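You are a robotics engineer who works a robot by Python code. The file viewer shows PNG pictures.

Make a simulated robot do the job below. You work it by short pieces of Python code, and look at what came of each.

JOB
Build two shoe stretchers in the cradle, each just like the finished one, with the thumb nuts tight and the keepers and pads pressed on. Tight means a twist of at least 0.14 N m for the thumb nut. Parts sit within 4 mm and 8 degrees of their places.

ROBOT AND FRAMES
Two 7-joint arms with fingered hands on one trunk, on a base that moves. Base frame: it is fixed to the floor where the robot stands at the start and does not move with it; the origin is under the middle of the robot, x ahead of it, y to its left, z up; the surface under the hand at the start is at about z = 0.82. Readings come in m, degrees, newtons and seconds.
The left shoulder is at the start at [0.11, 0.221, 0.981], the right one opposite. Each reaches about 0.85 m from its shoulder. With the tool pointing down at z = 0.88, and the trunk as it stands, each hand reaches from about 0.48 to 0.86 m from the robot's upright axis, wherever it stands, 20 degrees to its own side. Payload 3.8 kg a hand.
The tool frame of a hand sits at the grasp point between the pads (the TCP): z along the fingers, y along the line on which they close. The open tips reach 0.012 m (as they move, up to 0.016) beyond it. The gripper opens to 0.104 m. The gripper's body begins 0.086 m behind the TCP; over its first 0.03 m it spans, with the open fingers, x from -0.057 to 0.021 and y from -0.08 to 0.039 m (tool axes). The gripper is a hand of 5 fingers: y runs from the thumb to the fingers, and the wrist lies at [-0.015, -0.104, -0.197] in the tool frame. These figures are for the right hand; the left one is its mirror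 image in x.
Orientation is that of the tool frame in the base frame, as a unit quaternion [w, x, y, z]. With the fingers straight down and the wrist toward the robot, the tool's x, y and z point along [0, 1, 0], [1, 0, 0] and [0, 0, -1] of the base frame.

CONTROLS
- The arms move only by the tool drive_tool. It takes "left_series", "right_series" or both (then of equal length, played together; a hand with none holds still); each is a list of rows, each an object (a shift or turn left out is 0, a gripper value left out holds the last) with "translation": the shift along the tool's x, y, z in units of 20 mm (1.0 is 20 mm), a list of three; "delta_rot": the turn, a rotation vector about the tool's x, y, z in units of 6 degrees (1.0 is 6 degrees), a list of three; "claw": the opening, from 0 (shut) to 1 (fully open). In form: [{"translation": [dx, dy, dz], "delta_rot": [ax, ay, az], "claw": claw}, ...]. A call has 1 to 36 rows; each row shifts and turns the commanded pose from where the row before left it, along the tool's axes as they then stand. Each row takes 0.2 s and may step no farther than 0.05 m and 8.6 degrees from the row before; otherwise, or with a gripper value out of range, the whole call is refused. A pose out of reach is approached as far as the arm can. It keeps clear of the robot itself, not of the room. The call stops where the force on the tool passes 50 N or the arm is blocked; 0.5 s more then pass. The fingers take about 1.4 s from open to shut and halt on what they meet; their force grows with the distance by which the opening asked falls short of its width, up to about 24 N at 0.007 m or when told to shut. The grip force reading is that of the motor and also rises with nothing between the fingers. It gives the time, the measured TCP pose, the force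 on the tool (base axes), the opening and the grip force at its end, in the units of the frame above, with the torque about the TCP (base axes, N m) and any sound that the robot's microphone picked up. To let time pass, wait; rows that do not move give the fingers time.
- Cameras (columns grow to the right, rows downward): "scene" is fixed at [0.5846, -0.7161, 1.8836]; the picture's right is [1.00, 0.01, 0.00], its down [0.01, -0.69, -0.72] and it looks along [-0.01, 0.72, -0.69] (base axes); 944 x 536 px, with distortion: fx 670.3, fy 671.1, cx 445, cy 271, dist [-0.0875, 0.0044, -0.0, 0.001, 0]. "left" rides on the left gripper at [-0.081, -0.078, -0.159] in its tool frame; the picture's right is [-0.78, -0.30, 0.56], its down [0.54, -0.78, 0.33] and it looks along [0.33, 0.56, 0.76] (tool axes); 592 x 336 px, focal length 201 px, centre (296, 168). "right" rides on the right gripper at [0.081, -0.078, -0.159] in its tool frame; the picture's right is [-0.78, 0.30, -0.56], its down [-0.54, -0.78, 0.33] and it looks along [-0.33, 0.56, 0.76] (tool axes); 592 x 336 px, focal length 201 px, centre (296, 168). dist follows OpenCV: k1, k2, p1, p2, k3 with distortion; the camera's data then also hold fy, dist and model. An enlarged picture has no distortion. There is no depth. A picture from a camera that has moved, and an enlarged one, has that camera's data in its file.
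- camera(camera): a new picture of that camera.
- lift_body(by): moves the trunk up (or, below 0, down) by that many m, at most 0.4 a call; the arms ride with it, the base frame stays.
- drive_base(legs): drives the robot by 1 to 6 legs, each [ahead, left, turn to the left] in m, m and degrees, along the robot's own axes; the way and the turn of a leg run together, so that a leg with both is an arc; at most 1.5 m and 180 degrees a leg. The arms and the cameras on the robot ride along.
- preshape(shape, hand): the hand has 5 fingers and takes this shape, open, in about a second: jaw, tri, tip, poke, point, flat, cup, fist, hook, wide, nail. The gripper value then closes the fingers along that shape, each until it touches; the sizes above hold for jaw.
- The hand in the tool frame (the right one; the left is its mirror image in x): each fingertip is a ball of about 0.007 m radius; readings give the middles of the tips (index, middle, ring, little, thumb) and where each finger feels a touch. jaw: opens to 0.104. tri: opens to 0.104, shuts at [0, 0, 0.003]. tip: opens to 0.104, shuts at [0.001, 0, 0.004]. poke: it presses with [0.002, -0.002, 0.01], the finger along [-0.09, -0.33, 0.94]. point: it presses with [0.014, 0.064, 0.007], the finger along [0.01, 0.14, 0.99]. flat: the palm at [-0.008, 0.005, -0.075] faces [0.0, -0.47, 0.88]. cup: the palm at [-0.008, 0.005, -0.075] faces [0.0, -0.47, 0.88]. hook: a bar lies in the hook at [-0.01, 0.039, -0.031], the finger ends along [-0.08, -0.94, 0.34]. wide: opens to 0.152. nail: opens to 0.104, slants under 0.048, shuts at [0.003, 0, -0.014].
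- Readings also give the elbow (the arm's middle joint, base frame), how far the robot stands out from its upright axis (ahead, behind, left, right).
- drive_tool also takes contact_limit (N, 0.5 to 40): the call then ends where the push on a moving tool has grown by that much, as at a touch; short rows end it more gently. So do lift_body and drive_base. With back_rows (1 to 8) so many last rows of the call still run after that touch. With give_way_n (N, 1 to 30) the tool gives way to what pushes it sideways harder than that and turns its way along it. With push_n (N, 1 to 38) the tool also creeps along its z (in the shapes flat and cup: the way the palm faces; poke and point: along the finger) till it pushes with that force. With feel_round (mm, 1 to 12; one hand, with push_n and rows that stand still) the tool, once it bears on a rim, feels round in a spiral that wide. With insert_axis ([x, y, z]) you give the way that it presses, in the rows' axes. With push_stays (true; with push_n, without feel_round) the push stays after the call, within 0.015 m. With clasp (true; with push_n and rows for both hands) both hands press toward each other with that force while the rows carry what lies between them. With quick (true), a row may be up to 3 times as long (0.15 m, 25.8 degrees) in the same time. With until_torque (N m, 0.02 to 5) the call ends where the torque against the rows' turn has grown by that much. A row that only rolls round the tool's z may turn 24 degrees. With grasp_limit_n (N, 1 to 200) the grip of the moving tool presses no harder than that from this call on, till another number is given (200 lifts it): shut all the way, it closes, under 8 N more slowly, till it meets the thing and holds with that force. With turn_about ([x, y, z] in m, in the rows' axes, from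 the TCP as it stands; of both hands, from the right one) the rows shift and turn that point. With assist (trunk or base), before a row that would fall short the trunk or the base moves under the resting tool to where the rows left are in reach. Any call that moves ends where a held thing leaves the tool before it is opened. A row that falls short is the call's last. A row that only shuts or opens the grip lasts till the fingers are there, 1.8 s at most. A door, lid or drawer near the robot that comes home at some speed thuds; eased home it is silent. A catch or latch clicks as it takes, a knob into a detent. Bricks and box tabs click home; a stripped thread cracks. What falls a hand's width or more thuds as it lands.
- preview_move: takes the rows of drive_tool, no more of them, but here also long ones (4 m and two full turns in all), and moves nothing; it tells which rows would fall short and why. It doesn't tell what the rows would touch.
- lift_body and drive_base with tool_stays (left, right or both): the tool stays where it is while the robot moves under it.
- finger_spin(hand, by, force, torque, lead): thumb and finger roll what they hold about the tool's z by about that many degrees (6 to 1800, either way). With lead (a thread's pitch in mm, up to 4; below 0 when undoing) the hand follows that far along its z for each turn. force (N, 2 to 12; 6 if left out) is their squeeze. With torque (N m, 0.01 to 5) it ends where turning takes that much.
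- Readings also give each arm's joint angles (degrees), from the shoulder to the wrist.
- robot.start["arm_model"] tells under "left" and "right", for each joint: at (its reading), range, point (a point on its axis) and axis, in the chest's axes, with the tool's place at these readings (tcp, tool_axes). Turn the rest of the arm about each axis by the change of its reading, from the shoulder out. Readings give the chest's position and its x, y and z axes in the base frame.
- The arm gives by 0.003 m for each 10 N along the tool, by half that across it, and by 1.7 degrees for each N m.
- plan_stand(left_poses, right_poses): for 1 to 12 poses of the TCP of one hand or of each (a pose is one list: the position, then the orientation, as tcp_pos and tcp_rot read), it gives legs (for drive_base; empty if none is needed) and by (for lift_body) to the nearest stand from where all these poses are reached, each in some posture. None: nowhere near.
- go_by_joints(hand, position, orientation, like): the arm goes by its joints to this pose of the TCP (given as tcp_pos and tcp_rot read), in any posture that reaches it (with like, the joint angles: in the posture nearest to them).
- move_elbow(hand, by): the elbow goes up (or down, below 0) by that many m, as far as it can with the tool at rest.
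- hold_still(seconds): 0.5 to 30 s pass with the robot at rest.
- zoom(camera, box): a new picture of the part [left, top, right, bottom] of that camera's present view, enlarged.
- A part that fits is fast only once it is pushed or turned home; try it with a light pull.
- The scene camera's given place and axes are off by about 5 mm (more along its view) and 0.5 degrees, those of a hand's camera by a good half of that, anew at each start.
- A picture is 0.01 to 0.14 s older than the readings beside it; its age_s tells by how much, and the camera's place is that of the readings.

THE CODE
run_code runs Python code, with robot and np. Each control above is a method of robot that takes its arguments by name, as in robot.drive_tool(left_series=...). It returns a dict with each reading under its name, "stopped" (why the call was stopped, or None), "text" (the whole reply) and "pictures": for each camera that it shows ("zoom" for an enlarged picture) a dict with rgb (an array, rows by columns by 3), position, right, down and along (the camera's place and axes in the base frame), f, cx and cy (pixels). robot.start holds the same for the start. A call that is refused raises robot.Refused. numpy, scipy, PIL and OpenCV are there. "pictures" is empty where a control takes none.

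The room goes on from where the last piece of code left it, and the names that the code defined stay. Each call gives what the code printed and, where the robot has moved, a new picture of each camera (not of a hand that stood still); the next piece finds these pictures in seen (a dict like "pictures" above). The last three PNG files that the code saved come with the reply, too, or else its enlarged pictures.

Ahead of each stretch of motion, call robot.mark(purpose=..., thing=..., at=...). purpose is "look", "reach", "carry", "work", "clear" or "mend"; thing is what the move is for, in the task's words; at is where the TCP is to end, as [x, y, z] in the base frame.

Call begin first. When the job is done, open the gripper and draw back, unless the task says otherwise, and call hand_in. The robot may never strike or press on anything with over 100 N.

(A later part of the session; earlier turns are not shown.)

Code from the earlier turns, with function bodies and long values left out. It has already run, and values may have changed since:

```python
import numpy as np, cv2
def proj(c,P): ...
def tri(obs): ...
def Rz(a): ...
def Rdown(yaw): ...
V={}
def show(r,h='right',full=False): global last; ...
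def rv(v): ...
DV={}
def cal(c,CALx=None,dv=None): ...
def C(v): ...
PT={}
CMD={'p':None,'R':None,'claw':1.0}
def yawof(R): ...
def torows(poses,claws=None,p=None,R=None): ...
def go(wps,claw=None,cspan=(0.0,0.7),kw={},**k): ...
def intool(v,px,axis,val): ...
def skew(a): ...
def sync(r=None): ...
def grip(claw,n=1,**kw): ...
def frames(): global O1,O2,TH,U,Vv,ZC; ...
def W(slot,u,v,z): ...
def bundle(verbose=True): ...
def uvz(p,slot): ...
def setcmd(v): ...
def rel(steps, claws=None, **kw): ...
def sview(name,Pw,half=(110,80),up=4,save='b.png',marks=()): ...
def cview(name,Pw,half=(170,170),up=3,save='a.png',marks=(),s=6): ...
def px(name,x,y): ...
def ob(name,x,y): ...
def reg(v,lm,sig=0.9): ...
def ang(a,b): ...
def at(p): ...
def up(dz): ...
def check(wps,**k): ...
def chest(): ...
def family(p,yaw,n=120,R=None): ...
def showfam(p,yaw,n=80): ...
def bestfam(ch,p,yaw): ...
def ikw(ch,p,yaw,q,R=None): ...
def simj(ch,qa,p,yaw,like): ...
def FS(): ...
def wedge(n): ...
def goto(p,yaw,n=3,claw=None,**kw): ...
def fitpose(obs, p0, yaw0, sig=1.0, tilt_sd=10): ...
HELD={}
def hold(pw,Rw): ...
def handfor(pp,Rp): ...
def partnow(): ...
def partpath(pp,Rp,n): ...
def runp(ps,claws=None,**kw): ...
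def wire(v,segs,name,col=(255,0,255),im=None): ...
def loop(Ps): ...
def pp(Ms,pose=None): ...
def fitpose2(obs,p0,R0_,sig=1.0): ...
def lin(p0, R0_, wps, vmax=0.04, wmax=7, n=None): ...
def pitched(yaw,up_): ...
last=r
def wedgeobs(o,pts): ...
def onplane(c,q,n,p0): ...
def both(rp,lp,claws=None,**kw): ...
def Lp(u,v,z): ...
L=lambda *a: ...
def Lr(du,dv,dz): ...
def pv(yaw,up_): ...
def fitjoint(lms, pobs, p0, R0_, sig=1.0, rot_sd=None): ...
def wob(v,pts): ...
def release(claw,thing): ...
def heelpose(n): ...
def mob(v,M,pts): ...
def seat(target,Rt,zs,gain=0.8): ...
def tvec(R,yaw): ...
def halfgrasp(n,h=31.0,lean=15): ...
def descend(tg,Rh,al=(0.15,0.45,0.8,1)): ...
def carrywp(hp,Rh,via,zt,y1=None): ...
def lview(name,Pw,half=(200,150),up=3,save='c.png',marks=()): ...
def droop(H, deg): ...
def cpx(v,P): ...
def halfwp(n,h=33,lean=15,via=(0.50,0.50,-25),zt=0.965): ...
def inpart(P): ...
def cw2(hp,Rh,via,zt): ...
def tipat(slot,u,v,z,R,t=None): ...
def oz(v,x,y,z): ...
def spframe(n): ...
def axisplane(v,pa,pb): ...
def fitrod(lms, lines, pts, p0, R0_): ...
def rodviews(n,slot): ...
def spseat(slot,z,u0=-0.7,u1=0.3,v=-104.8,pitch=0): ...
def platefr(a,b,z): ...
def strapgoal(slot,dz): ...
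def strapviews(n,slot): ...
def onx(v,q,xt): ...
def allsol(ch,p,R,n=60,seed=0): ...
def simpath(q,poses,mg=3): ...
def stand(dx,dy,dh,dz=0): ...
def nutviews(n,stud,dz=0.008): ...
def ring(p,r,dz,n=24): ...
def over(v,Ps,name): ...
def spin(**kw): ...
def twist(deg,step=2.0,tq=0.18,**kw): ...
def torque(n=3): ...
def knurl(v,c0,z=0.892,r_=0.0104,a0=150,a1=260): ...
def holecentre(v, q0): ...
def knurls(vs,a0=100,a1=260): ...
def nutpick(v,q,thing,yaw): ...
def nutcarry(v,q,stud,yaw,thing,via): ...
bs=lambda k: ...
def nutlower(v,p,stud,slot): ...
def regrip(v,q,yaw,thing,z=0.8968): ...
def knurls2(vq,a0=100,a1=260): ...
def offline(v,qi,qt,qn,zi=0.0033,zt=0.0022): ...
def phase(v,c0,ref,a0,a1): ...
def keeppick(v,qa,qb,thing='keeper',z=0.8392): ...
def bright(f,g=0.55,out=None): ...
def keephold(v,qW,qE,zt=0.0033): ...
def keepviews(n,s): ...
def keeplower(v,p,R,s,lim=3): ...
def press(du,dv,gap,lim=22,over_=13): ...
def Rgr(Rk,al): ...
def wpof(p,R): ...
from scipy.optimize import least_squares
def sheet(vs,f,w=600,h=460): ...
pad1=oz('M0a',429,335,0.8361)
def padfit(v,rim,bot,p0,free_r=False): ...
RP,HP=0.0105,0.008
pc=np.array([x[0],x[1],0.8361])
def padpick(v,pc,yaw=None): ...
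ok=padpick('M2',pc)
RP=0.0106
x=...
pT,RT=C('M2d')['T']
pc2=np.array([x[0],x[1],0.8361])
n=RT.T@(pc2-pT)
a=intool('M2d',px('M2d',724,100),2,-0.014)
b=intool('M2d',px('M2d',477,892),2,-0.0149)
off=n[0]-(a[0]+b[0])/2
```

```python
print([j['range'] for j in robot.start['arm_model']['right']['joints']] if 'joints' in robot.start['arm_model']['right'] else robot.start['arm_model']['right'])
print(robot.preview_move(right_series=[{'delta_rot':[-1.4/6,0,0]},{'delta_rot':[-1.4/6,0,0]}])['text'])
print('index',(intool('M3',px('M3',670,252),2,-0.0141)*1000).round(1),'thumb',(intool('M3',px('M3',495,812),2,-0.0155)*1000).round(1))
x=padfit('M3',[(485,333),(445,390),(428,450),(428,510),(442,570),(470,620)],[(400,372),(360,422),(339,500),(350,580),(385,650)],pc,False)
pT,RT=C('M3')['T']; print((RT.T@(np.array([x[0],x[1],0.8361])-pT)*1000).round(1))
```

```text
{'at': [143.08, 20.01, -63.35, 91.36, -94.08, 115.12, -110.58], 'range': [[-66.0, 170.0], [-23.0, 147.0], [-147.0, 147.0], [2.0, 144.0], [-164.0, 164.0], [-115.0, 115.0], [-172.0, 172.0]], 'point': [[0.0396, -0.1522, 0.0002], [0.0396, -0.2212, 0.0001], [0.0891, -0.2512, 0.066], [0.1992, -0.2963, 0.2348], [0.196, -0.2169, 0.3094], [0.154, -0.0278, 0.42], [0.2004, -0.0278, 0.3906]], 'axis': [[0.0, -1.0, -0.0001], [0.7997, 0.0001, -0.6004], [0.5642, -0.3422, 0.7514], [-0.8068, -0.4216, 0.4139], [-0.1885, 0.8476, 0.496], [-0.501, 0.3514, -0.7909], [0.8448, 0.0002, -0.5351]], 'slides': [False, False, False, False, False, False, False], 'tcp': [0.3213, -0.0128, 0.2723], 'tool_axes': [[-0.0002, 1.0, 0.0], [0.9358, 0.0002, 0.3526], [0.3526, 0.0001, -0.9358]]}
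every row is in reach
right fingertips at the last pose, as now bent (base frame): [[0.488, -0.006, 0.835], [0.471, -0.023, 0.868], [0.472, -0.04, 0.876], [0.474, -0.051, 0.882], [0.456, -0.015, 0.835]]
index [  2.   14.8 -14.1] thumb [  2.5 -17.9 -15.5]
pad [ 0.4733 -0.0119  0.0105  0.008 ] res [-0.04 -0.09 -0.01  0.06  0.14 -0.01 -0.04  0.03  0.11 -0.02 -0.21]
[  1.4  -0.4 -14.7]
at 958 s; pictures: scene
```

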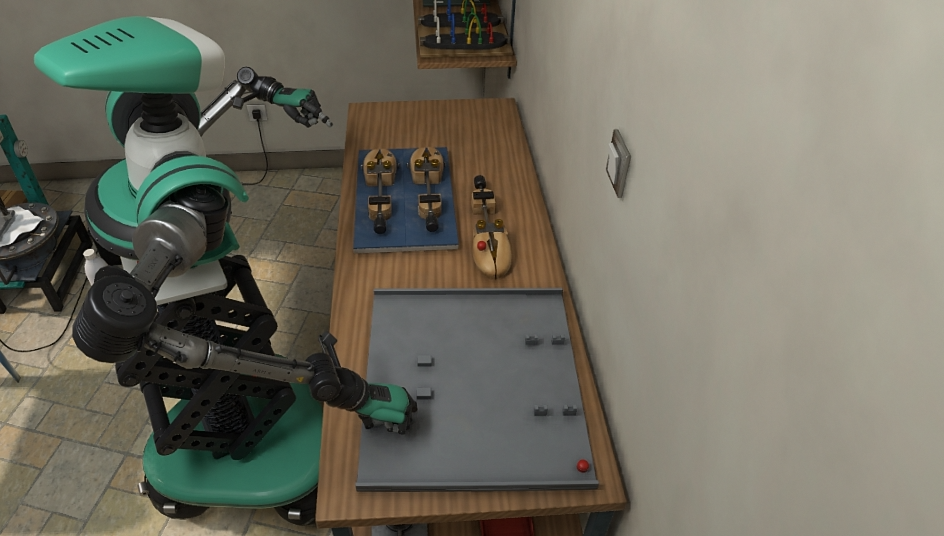

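```python
r=robot.drive_tool(right_series=[{},{'delta_rot':[-1.4/6,0,0]},{'delta_rot':[-1.4/6,0,0]},{}],push_n=3,grasp_limit_n=2,turn_about=[0.002,0.012,-0.008]); show(r); sync(r); print(r['right_fingertips'][0],r['right_fingertips'][4])
r=robot.drive_tool(right_series=[{'claw':0.0}],push_n=3,grasp_limit_n=8); show(r); sync(r); print(r['right_fingertips'][0],r['right_fingertips'][4])
cview('M4',pc,(200,160),3,'a.png',marks=[pc]); bright('a.png',0.7)
```

```text
t 958.7 stop None | p [0.4768, -0.0133, 0.8205] yaw 14.8 tilt 2.8 F [0.1, 0.6, 2.4] M [-0.01, 0.05, 0.02] w 0.0173 g 1.9 q [77.3, 131.4, -109.2, 120.3, 78.0, -14.1, 8.2] elb [0.1104, -0.1086, 1.2088]
    right_touch: [[0.0039, 0.0107, -0.0117], -, -, -, [0.0013, -0.0133, -0.0115]]
    right joints allow a turn about the tool's z of: [0.0, 0.0]
[0.0031, 0.0154, -0.0141] [0.0021, -0.0163, -0.0154]
t 959.4 stop None | p [0.4757, -0.0133, 0.8206] yaw 14.8 tilt 2.8 F [-1.0, -0.3, 2.7] M [-0.05, 0.04, 0.02] w 0.0154 g 7.7 q [77.3, 131.5, -109.1, 120.4, 78.0, -14.2, 8.2] elb [0.1104, -0.1086, 1.2088]
    right_touch: [[0.0029, 0.0105, -0.0133], -, -, -, [0.0032, -0.0133, -0.0123]]
    right joints allow a turn about the tool's z of: [0.0, 0.0]
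[0.0026, 0.0141, -0.0141] [0.0029, -0.0159, -0.0153]
at 959 s; pictures: scene, a.png
```

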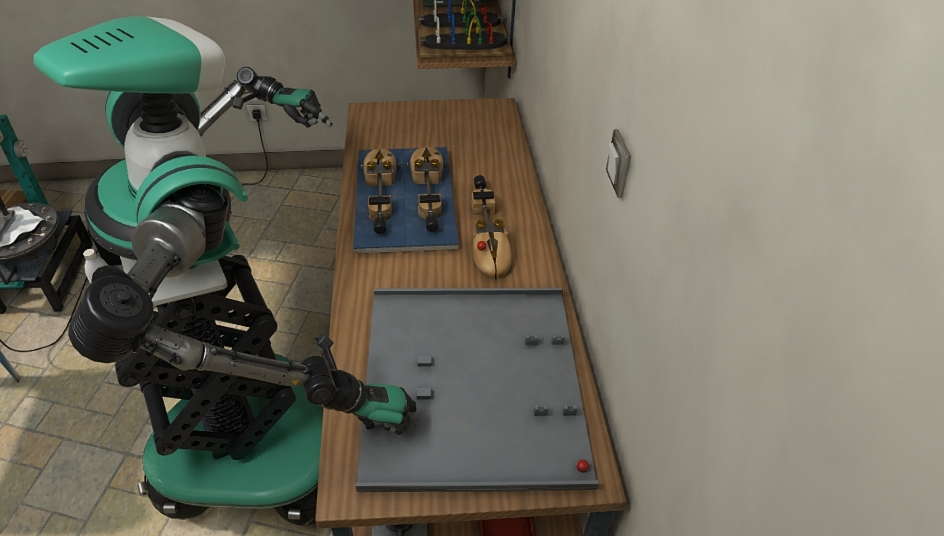

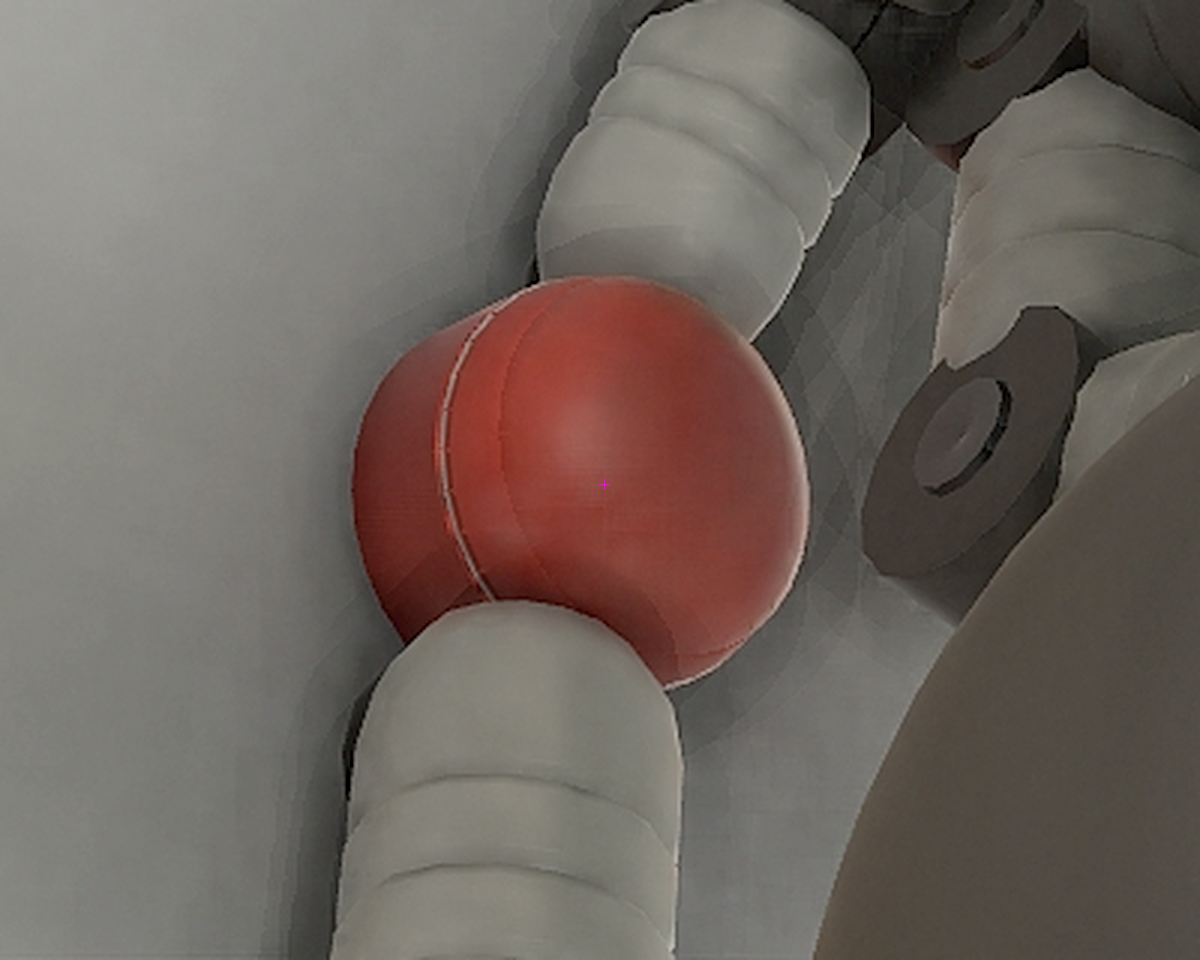

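```python
x=padfit('M4',[(495,313),(460,365),(444,420),(444,475),(458,535),(485,590)],[(415,348),(375,395),(354,465),(360,550),(392,625)],pc,False)
pc=np.array([x[0],x[1],0.8361]); setcmd('M4'); CMD['yaw']=yawof(CMD['R']); hold(pc,np.eye(3)); print((HELD['t']*1000).round(1))
robot.mark(purpose='carry',thing='pad',at=at(PT['pin1']+[0,0,0.002]))
r=rel([(0,0,3),(0,0,9),(0,0,17),(0,0,23)]); print(r['right_fingertips'][0],r['right_fingertips'][4])
p,R=partnow(); cview('M5',p,(200,160),3,'a.png',marks=[p]); bright('a.png',0.7)
def intl(v,pts,z): return np.array([intool(v,px(v,*q),2,z)*1000 for q in pts]).round(1)
```

```text
pad [ 0.4749 -0.0117  0.0105  0.008 ] res [-0.08 -0.17 -0.08 -0.05 -0.02 -0.01  0.14  0.1   0.07  0.07  0.05]
[  1.3   0.5 -14.4]
t 960.6 stop None | p [0.4757, -0.0118, 0.8428] yaw 14.9 tilt 2.7 F [0.2, 0.1, 0.2] M [-0.02, -0.03, 0.0] w 0.0152 g 7.8 q [75.0, 133.9, -104.7, 122.3, 84.3, -15.9, 3.8] elb [0.1009, -0.1058, 1.224]
    right_touch: [[0.0021, 0.0109, -0.0133], -, -, -, [0.0028, -0.0112, -0.0151]]
    right joints allow a turn about the tool's z of: [0.0, 0.0]
    read-cmd mm [ 0.3  1.  -1.9] deg [-0.05  0.05  0.13]
[0.0026, 0.0141, -0.0141] [0.0029, -0.0159, -0.0153]
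at 961 s; pictures: scene, right, a.png
```

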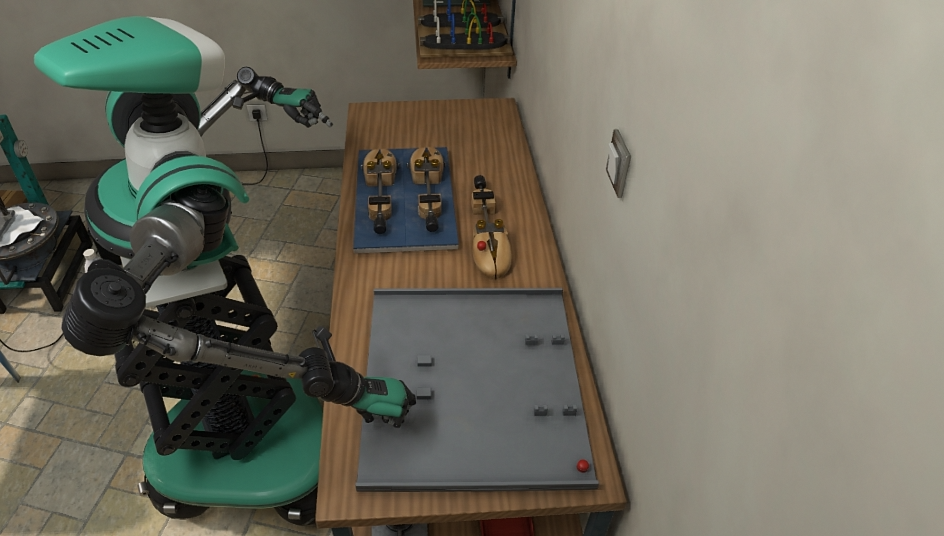

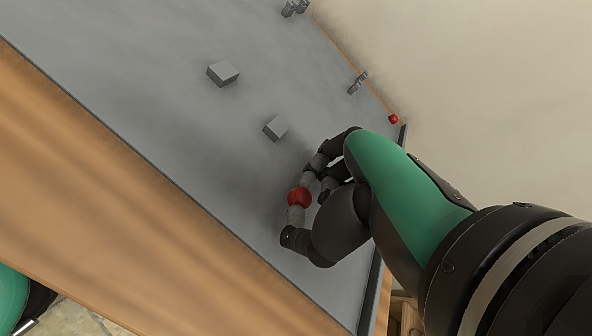

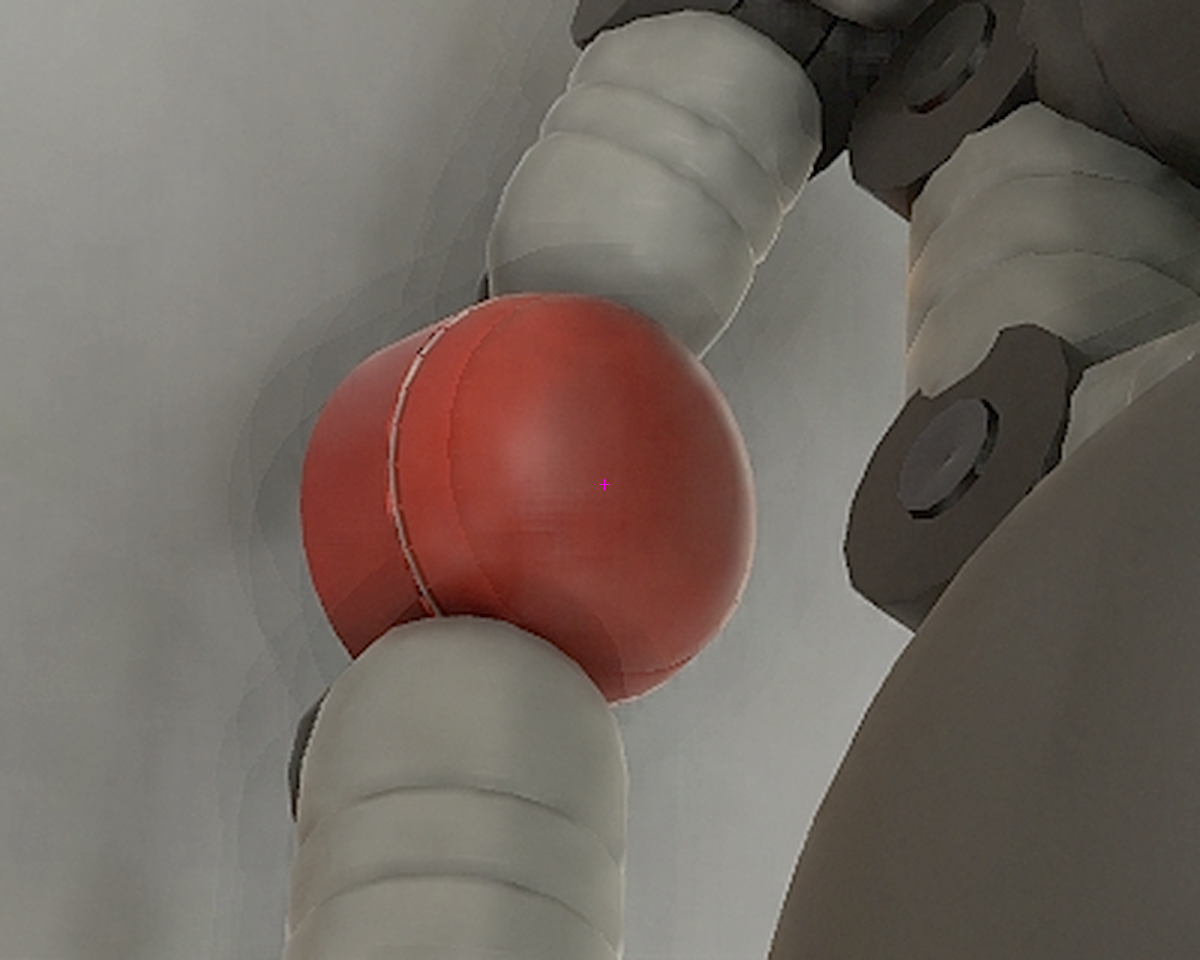

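```python
setcmd('M5'); CMD['yaw']=yawof(CMD['R']); y0=CMD['yaw']
def padviews(n,s):
    p,R=partnow(); P=PT['pin%d'%s]; mk=[p,p-R[:,2]*0.008,P]; c_=P+[0,0,0.008]
    cview(n,c_,(200,160),3,'a.png',marks=mk); bright('a.png',0.7); sview(n+'s',c_,(80,65),6.5,'b.png',marks=mk); bright('b.png',0.7); lview(n+'l',c_,(130,100),4.5,'c.png',marks=mk); bright('c.png',0.7)
PT['pin1']=W(1,25.5,65.8,0.8858); PT['boss1']=W(1,25.5,65.8,0.8784)
yp=65; hp,Rh=handfor(PT['pin1']+[0,0,0.008+0.009],Rz(yp-y0)); print(hp)
Rm=Rz(40-y0)@CMD['R']
wp=[wpof(CMD['p']+[0.005,0.01,0.06],CMD['R']),wpof(np.array([0.54,0.42,0.94]),Rm),wpof(np.r_[hp[:2],0.935],Rh),wpof(hp,Rh)]
if check(wp,vmax=0.04):
    robot.mark(purpose='carry',thing='pad',at=at(hp)); r=go(wp,vmax=0.04); print(r['right_fingertips']); padviews('M6',1)
```

```text
[0.4201 0.8011 0.8884]
t 966.3 stop None | p [0.4224, 0.8001, 0.8874] yaw 64.8 tilt 2.8 F [-0.1, 0.7, 0.3] M [0.01, 0.02, 0.03] w 0.0151 g 7.3 q [85.5, -4.6, -86.6, 56.9, 57.2, -52.0, 33.3] elb [0.3625, 0.3641, 1.1013]
    right_touch: [[0.0021, 0.0097, -0.013], -, -, -, [0.0033, -0.0113, -0.0153]]
    right joints allow a turn about the tool's z of: [50.0, -40.0]
    read-cmd mm [ 2.3 -1.  -1. ] deg [-0.07 -0.2  -0.05]
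[[0.0026, 0.0141, -0.0141], [-0.0088, -0.004, -0.0581], [-0.025, -0.0046, -0.066], [-0.0369, -0.0045, -0.0707], [0.0029, -0.0159, -0.0153]]
at 966 s; pictures: scene, right, a.png, b.png, c.png
```

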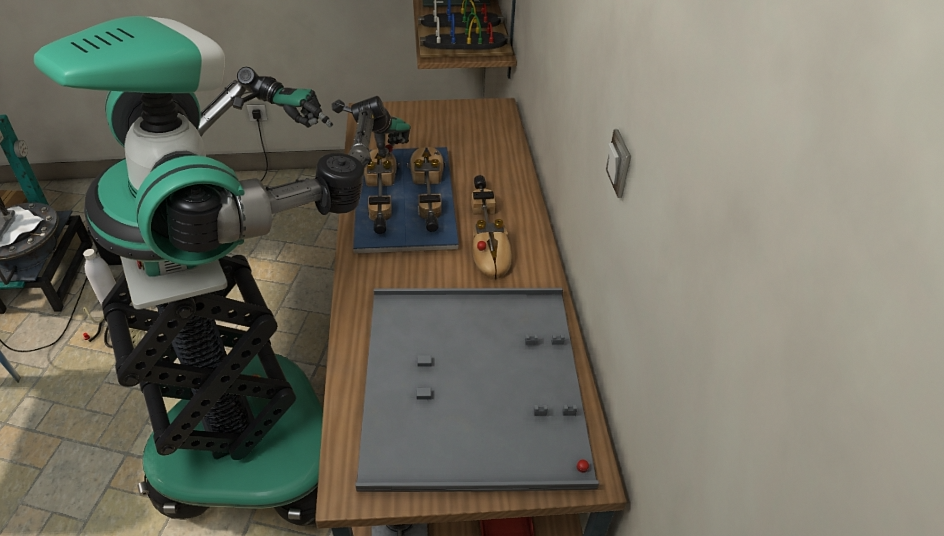

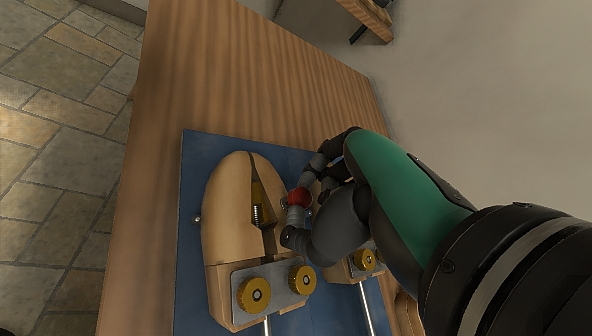

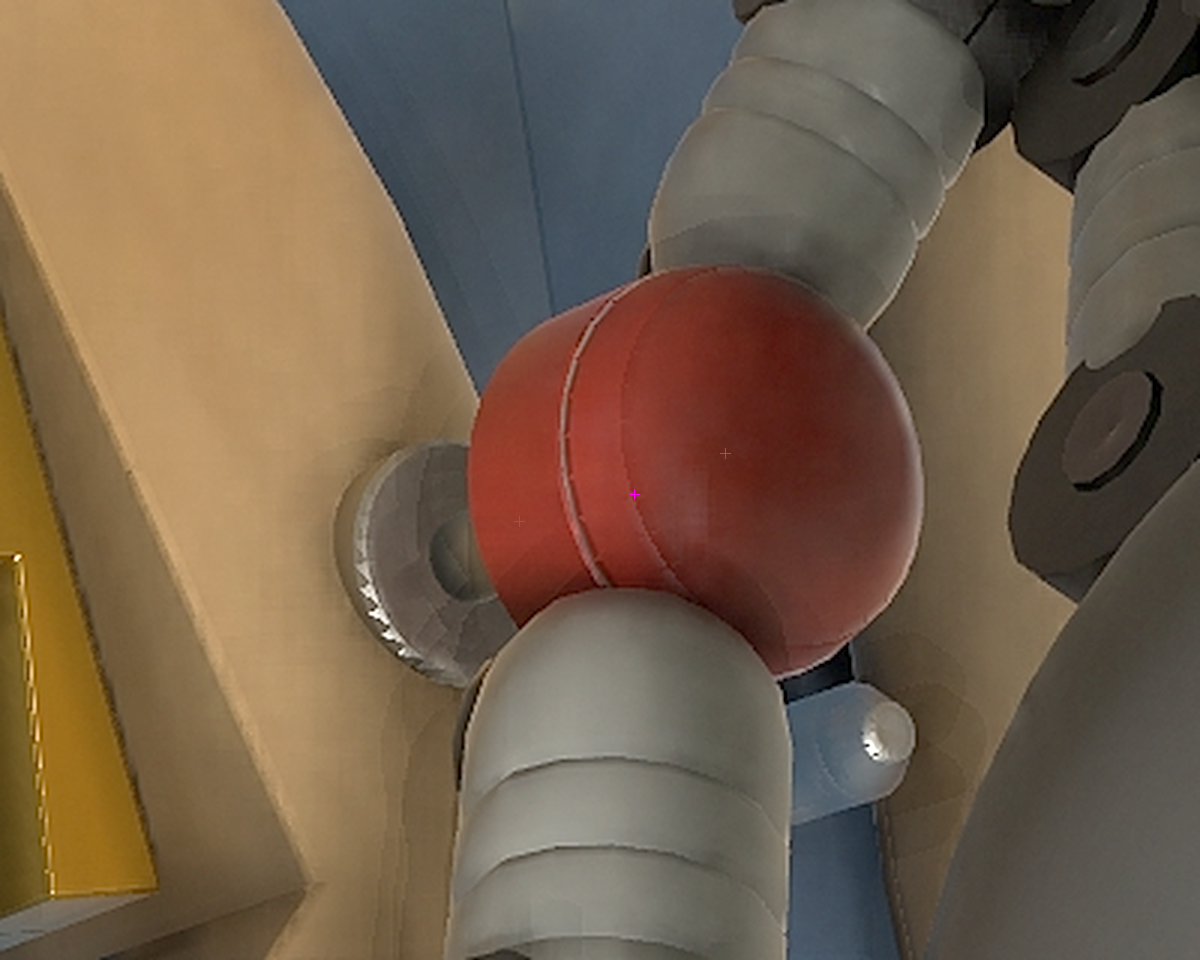

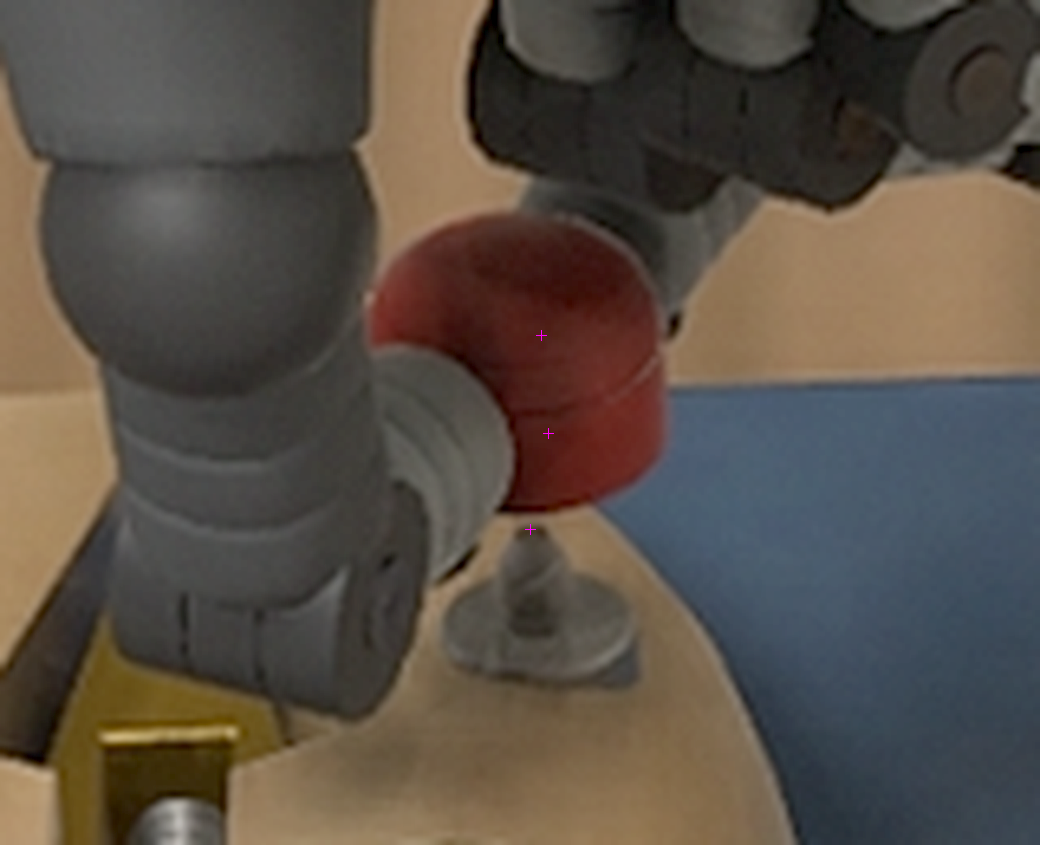

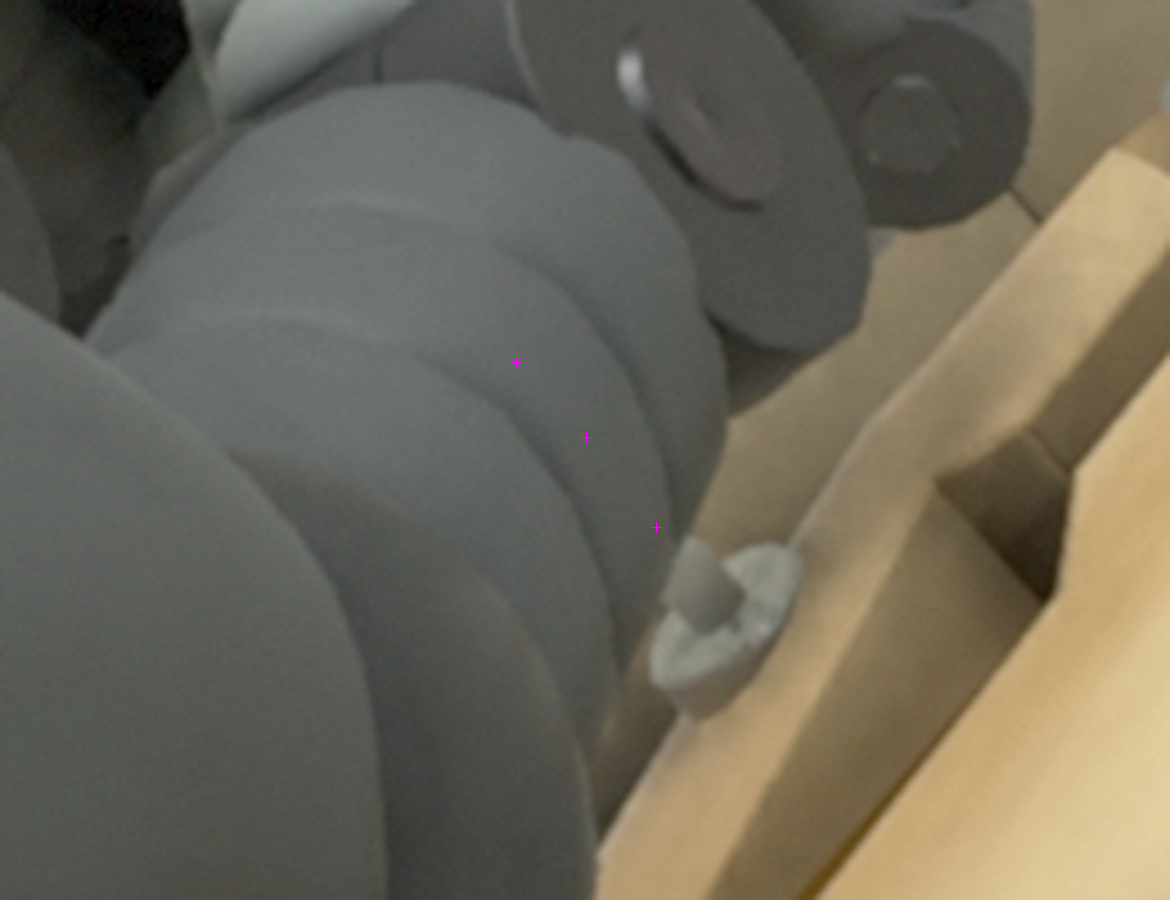

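```python
def ringfit(hv,lmr,lmp,pr,p0,R0_,rot_sd=2.0):
    # lmr: (view, centre, radius mm, pixels); lmp: (view, point, pixel); pr: (view, radius mm, dz mm, pixels) on the pad
    A=np.radians(np.arange(0,360,1.0)); circ=np.c_[np.cos(A),np.sin(A),0*A]
    def dist(c,P,q):
        uv=proj(c,P); i=np.argmin(np.linalg.norm(uv-q,axis=1)); t=uv[(i+1)%len(uv)]-uv[i-1]; t/=np.linalg.norm(t); return (q-uv[i])@np.array([t[1],-t[0]])
    def f(x):
        p=p0+x[:3]; R=rv(np.r_[x[3:5],0])@R0_; cs={v:cal(V[v],None,x[5:11] if v==hv else None) for v in {a[0] for a in lmr+lmp+pr}}; r=[]
        for v,c,rad,qs in lmr: r+=[dist(cs[v],c+circ*rad/1000,np.array(px(v,*q))) for q in qs]
        for v,P,q in lmp: r+=list(proj(cs[v],P)[0]-px(v,*q))
        for v,rad,dz,qs in pr: r+=[dist(cs[v],p+(circ*rad/1000+[0,0,dz/1000])@R.T,np.array(px(v,*q))) for q in qs]
        return np.r_[np.array(r)/0.8,x[:3]/0.02,x[3:5]/np.radians(rot_sd),x[5:11]/np.r_[[0.0008]*3,[np.radians(0.1)]*3]]
    s=least_squares(f,np.zeros(11),x_scale=1e-3,diff_step=None); x=s.x; sd=np.sqrt(np.diag(np.linalg.inv(s.jac.T@s.jac)))
    print('res',(s.fun[:-11]*0.8).round(1),'tilt',np.degrees(x[3:5]).round(1),'dv',(x[5:8]*1000).round(1),'sd',(sd[:3]*1000).round(2)); DV[hv]=x[5:11]
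    return p0+x[:3],rv(np.r_[x[3:5],0])@R0_
print(uvz(oz('M6s',531,531,0.8858),1),uvz(oz('M6s',538,622,0.8784),1))
p0,R0_=partnow()
p,R=ringfit('M6',[('M6',PT['boss1'],6.1,[(410,450),(375,485),(362,540),(372,595),(405,645)]),('M6',PT['boss1'],2.5,[(450,517),(433,540),(433,565),(450,592),(475,600)])],[],
  [('M6',10.6,0,[(612,303),(580,350),(565,410),(565,470),(578,530),(600,580)]),('M6',10.6,-8,[(545,325),(497,370),(470,450),(476,530),(505,605)]),
   ('M6s',10.6,0,[(520,412),(570,407),(620,388),(655,360),(369,335)]),('M6s',10.6,-8,[(520,512),(570,508),(620,492),(655,465),(667,430)])],p0,R0_)
print(uvz(p-R[:,2]*0.008,1),uvz(PT['pin1'],1))
```

```text
[25.5 65.5 45.9] [25.6 65.3 38.5]
res [-1.9 -1.6 -1.2 -1.5 -2.1  1.7  3.1  2.6  1.5  0.1  0.3  0.1  0.4  0.2 -0.3 -0.7  0.2 -0.6 -0.6  0.2  0.6  0.6  0.3  0.3  0.1  1.1  0.  -0.3 -0.5 -0.3  0.8] tilt [1.9 1. ] dv [-0.4  0.3 -1. ] sd [0.12 0.14 0.16]
[25.3 64.  55.7] [25.5 65.8 45.9]
at 966 s; pictures: none, as the robot has not moved
```

```python
PT['pin1']=W(1,25.5,65.4,0.8858); PT['boss1']=W(1,25.55,65.35,0.8784)
p,R=ringfit('M6',[('M6',PT['boss1'],6.4,[(410,450),(375,485),(362,540),(372,595),(405,645)]),('M6',PT['boss1'],2.35,[(450,517),(433,540),(433,565),(450,592),(475,600)])],[],
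  [('M6',10.6,0,[(612,303),(580,350),(565,410),(565,470),(578,530),(600,580)]),('M6',10.6,-8,[(545,325),(497,370),(470,450),(476,530),(505,605)]),
   ('M6s',10.6,0,[(520,412),(570,407),(620,388),(655,360),(369,335)]),('M6s',10.6,-8,[(520,512),(570,508),(620,492),(655,465),(667,430)])],p0,R0_)
print(uvz(p-R[:,2]*0.008,1),uvz(PT['pin1'],1))
def padlower(v,p,R,s,lim=2.5):
    setcmd(v); CMD['yaw']=yawof(CMD['R']); hold(p,R); b=p-R[:,2]*0.008; d=uvz(PT['pin%d'%s],s)-uvz(b,s); g=-d[2]; print('corr',d)
    zs=[0.35*(g-1),0.75*(g-1),g-0.5]+[g+x for x in (0.8,2,3.2,4.4,5.5,6.5,7.4)]
    st=[(d[0]*min(1,0.7+0.3*i),d[1]*min(1,0.7+0.3*i),-z) for i,z in enumerate(zs)]
    r=rel(st,contact_limit=lim); pq,Rq=partnow(); print('pad bottom',uvz(pq-Rq[:,2]*0.008,s)); return r
robot.mark(purpose='carry',thing='pad',at=at(PT['boss1']+[0,0,-0.005]))
r=padlower('M6',p,R,1); padviews('M7',1)
```

```text
res [-0.9 -0.7 -0.4 -0.5 -0.7  0.2  1.4  1.3  0.6 -0.3  0.4  0.2  0.4  0.2 -0.3 -0.8  0.1 -0.7 -0.6  0.1  0.5  0.8  0.4  0.3 -0.   1.4  0.3 -0.1 -0.4 -0.3  0.5] tilt [1.7 0.9] dv [-0.6 -0.1 -0.8] sd [0.12 0.14 0.16]
[25.2 63.6 55.8] [25.5 65.4 45.9]
corr [ 0.3  1.8 -9.9]
t 968.5 stop stopped in row 9 (right hand): the force on the tool changed by as much as was asked; the commanded pose now lies on the row's line, as far along as the tool got | p [0.4212, 0.8013, 0.8752] yaw 64.7 tilt 2.8 F [1.6, -0.8, 0.7] M [-0.08, 0.01, 0.0] w 0.0147 g 8.3 q [84.3, -5.6, -86.9, 55.0, 56.6, -50.8, 32.9] elb [0.3549, 0.3665, 1.097]
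    right_touch: [[0.0024, 0.0098, -0.0134], -, -, -, [0.0033, -0.0116, -0.0159]]
    right joints allow a turn about the tool's z of: [50.0, -40.0]
    stopped in row 9 (right hand): the force on the tool changed by as much as was asked; the commanded pose now lies on the row's line, as far along as the tool got
pad bottom [24.7 65.3 44.4]
at 969 s; pictures: scene, right, a.png, b.png, c.png
```

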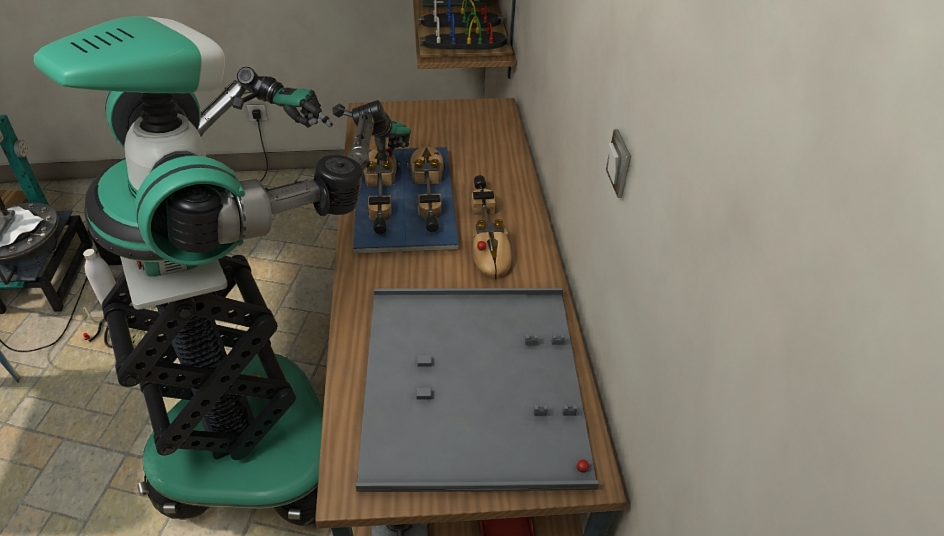

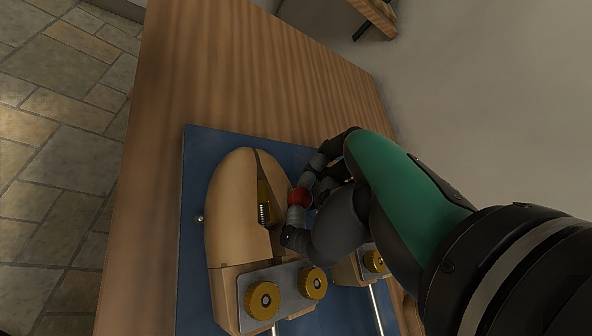

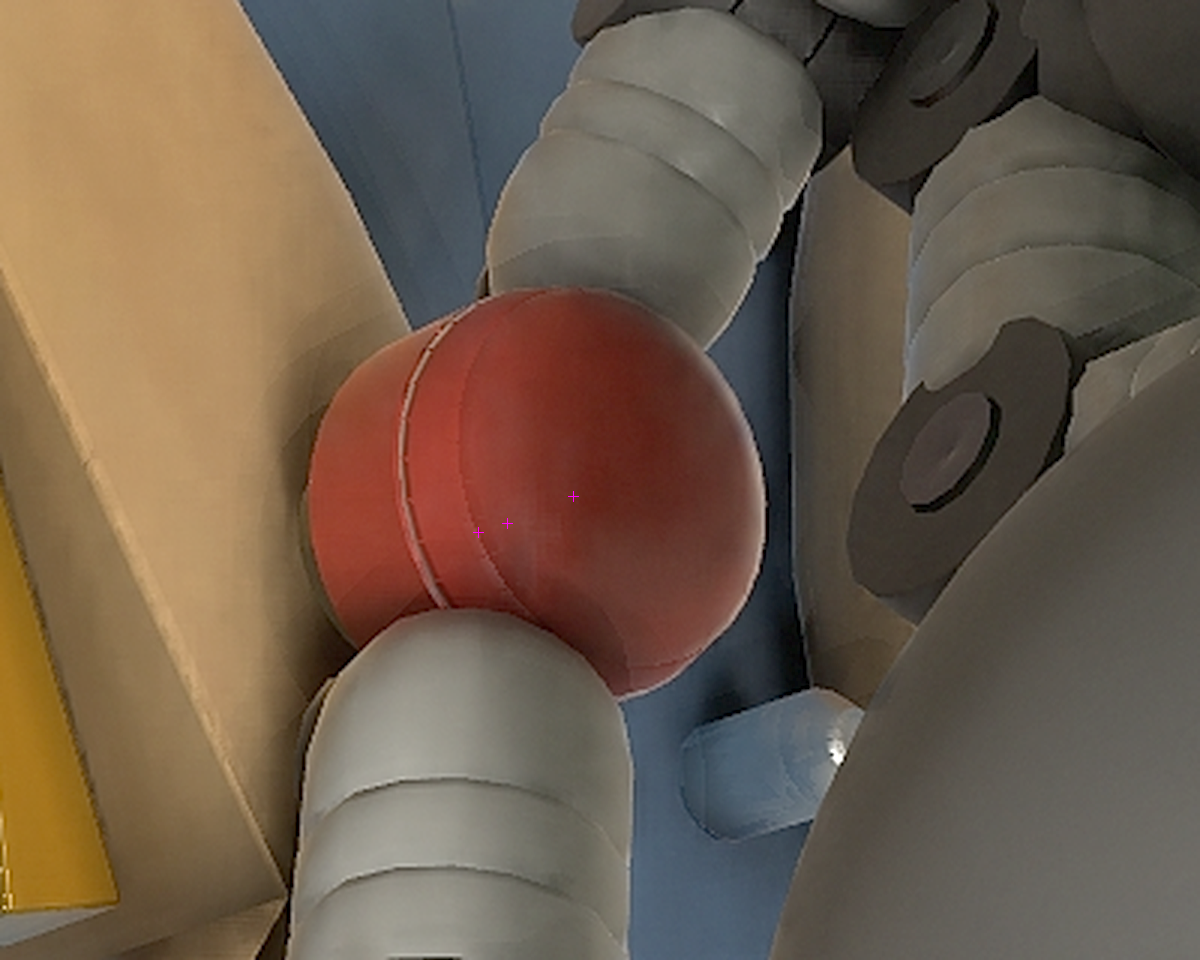

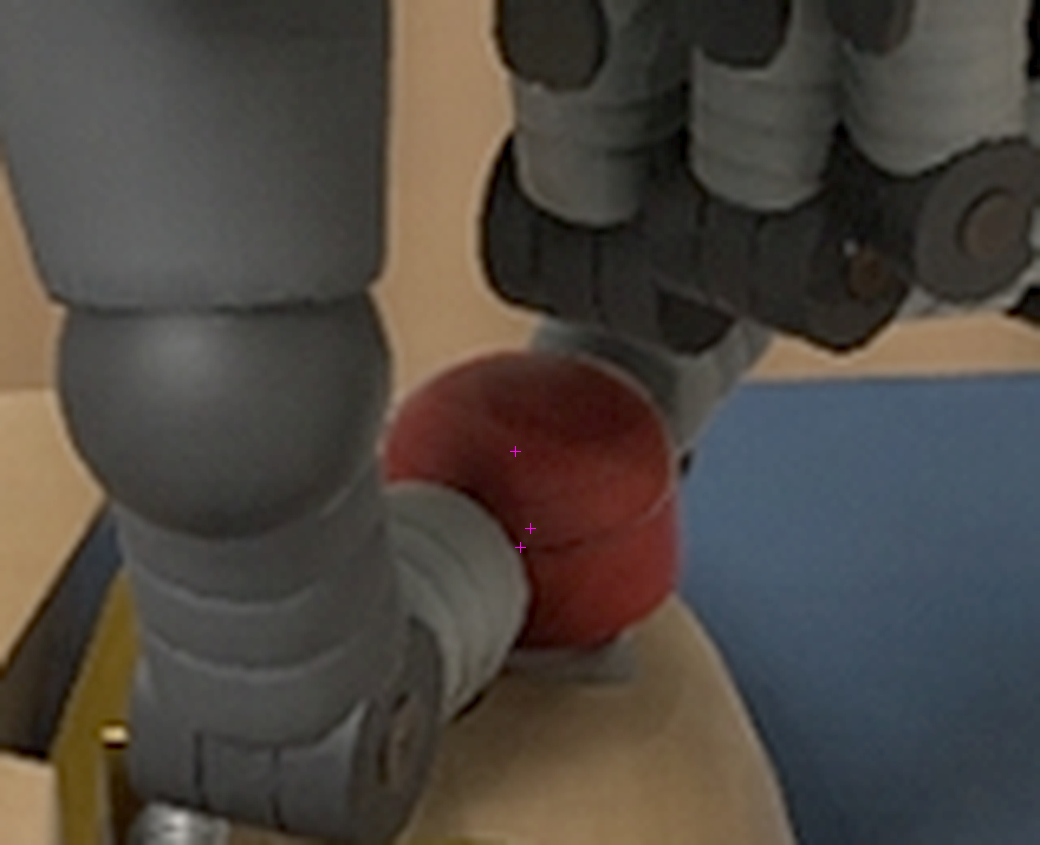

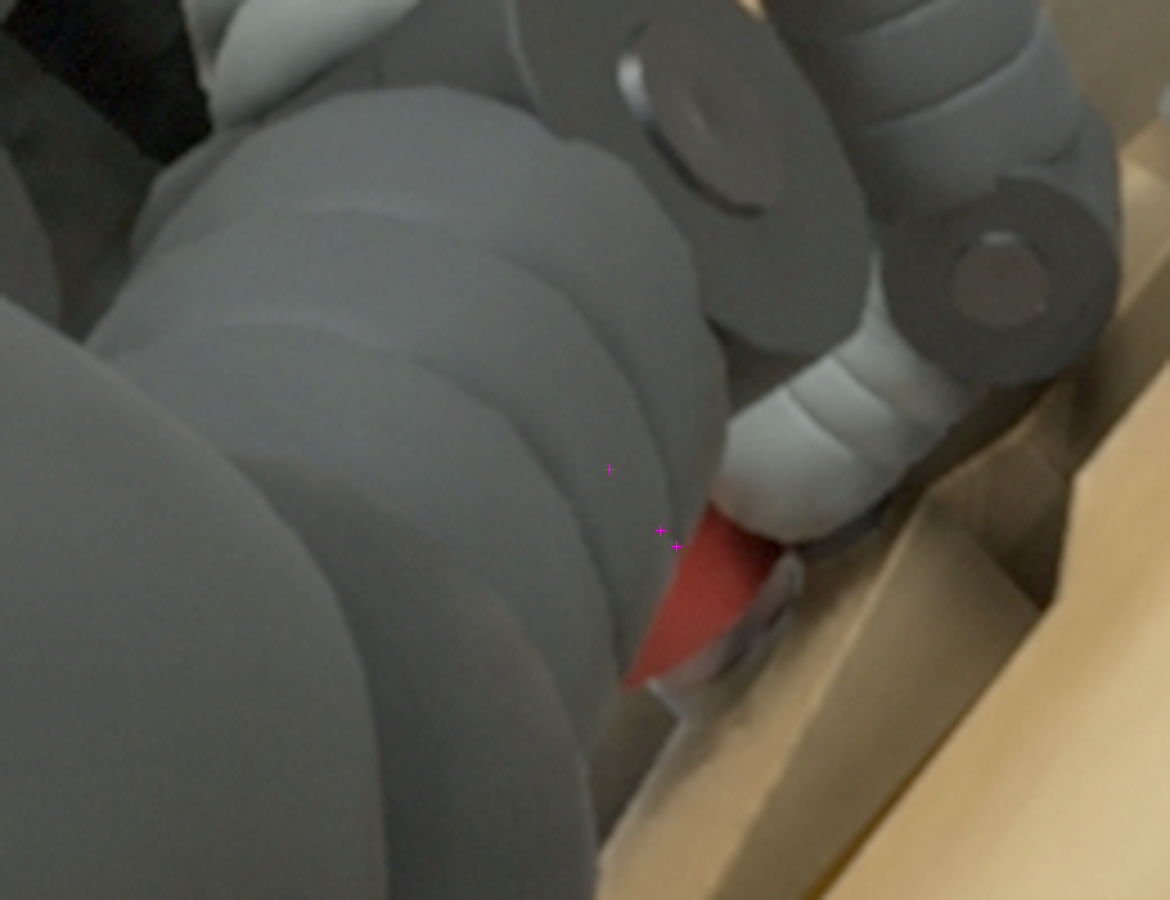

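```python
p0,R0_=partnow()
p,R=ringfit('M7',[],[],
  [('M7',10.6,0,[(450,323),(418,372),(403,430),(404,490),(418,550),(441,602)]),('M7',10.6,-8,[(385,347),(337,392),(310,470),(316,550),(345,625)]),
   ('M7s',10.6,0,[(535,548),(585,543),(635,523),(668,497),(385,472)]),('M7s',10.6,-8,[(535,649),(585,646),(635,628),(668,602),(680,565)]),
   ('M7l',10.6,-8,[(635,685),(680,662),(730,622),(765,578)])],p0,R0_)
print(uvz(p-R[:,2]*0.008,1),uvz(PT['pin1'],1),R[:,2].round(3))
```

```text
res [ 0.   0.3  0.3  0.4  0.1 -0.7  0.2 -0.4 -0.5  0.1  0.4  0.9  0.5  0.5  0.2  1.2  0.1 -0.4 -0.4 -0.2  0.9  0.2 -0.3 -0.6 -0.3] tilt [-0.3 -0.1] dv [-1.2  1.3 -0.4] sd [0.18 0.35 0.15]
[25.6 67.6 41.7] [25.5 65.4 45.9] [ 0.012 -0.023  1.   ]
at 969 s; pictures: none, as the robot has not moved
```

```python
PT['nk1'],rs=tri([ob('M2s',133,628),ob('M6',308,884)]); print(uvz(PT['nk1'],1),rs)
DV.pop('M7',None); DV.pop('M7l',None)
reg('M7l',[(PT['boss1'],px('M7l',726,621)),(PT['nk1'],px('M7l',932,487))],sig=0.3)
p,R=ringfit('M7',[],[('M7',PT['nk1'],(283,895))]*3,
  [('M7',10.6,0,[(450,323),(418,372),(403,430),(404,490),(418,550),(441,602)]),('M7',10.6,-8,[(385,347),(337,392),(310,470),(316,550),(345,625)]),
   ('M7s',10.6,0,[(535,548),(585,543),(635,523),(668,497),(385,472)]),('M7s',10.6,-8,[(535,649),(585,646),(635,628),(668,602),(680,565)]),
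   ('M7l',10.6,-8,[(635,685),(680,662),(730,622),(765,578)])],p0,R0_)
print(uvz(p-R[:,2]*0.008,1),uvz(PT['pin1'],1),R[:,2].round(3))
```

```text
[11.7 48.2 41.4] [0.1, 0.1]
reg M7l [ 0.4 -0.8  1. ] [-0.02 -0.08 -0.04] res [-0.1  0.   0.1 -0.1]
res [ 1.2  0.5  1.2  0.5  1.2  0.5  1.3  1.7  1.5  1.1  0.2 -1.1 -0.4 -0.4 -0.3  0.2  0.2  1.2  1.   1.3  1.2  0.2  0.7  0.4  0.7  1.1  2.  -2.8 -2.5 -2.2 -1.3] tilt [-1.9 -0.9] dv [-0.7 -0.2  0. ] sd [0.11 0.14 0.12]
[26.1 65.9 42.1] [25.5 65.4 45.9] [-0.003  0.005  1.   ]
at 969 s; pictures: none, as the robot has not moved
```

```python
robot.mark(purpose='work',thing='pad',at=at(PT['pin1']+[0,0,0.002]))
r=grip(0.28,1); padviews('M8',1)
```

```text
t 970.1 stop None | p [0.4214, 0.8023, 0.8764] yaw 64.7 tilt 2.8 F [0.2, 2.2, 4.2] M [-0.09, 0.05, -0.05] w 0.0325 g 0.0 q [84.4, -5.7, -86.8, 54.8, 56.7, -51.0, 32.7] elb [0.3533, 0.3649, 1.0974]
    left_mean force: [0.1, 0.14, -0.14]
    right_mean force: [0.31, 0.79, 2.79]
    right_touch: [-, -, -, -, [-0.0012, -0.0487, -0.0128]]
    right joints allow a turn about the tool's z of: [50.0, -40.0]
    tips [0.003, 0.0213, -0.0141] [0.0017, -0.0256, -0.0166]
at 970 s; pictures: scene, right, a.png, b.png, c.png
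```

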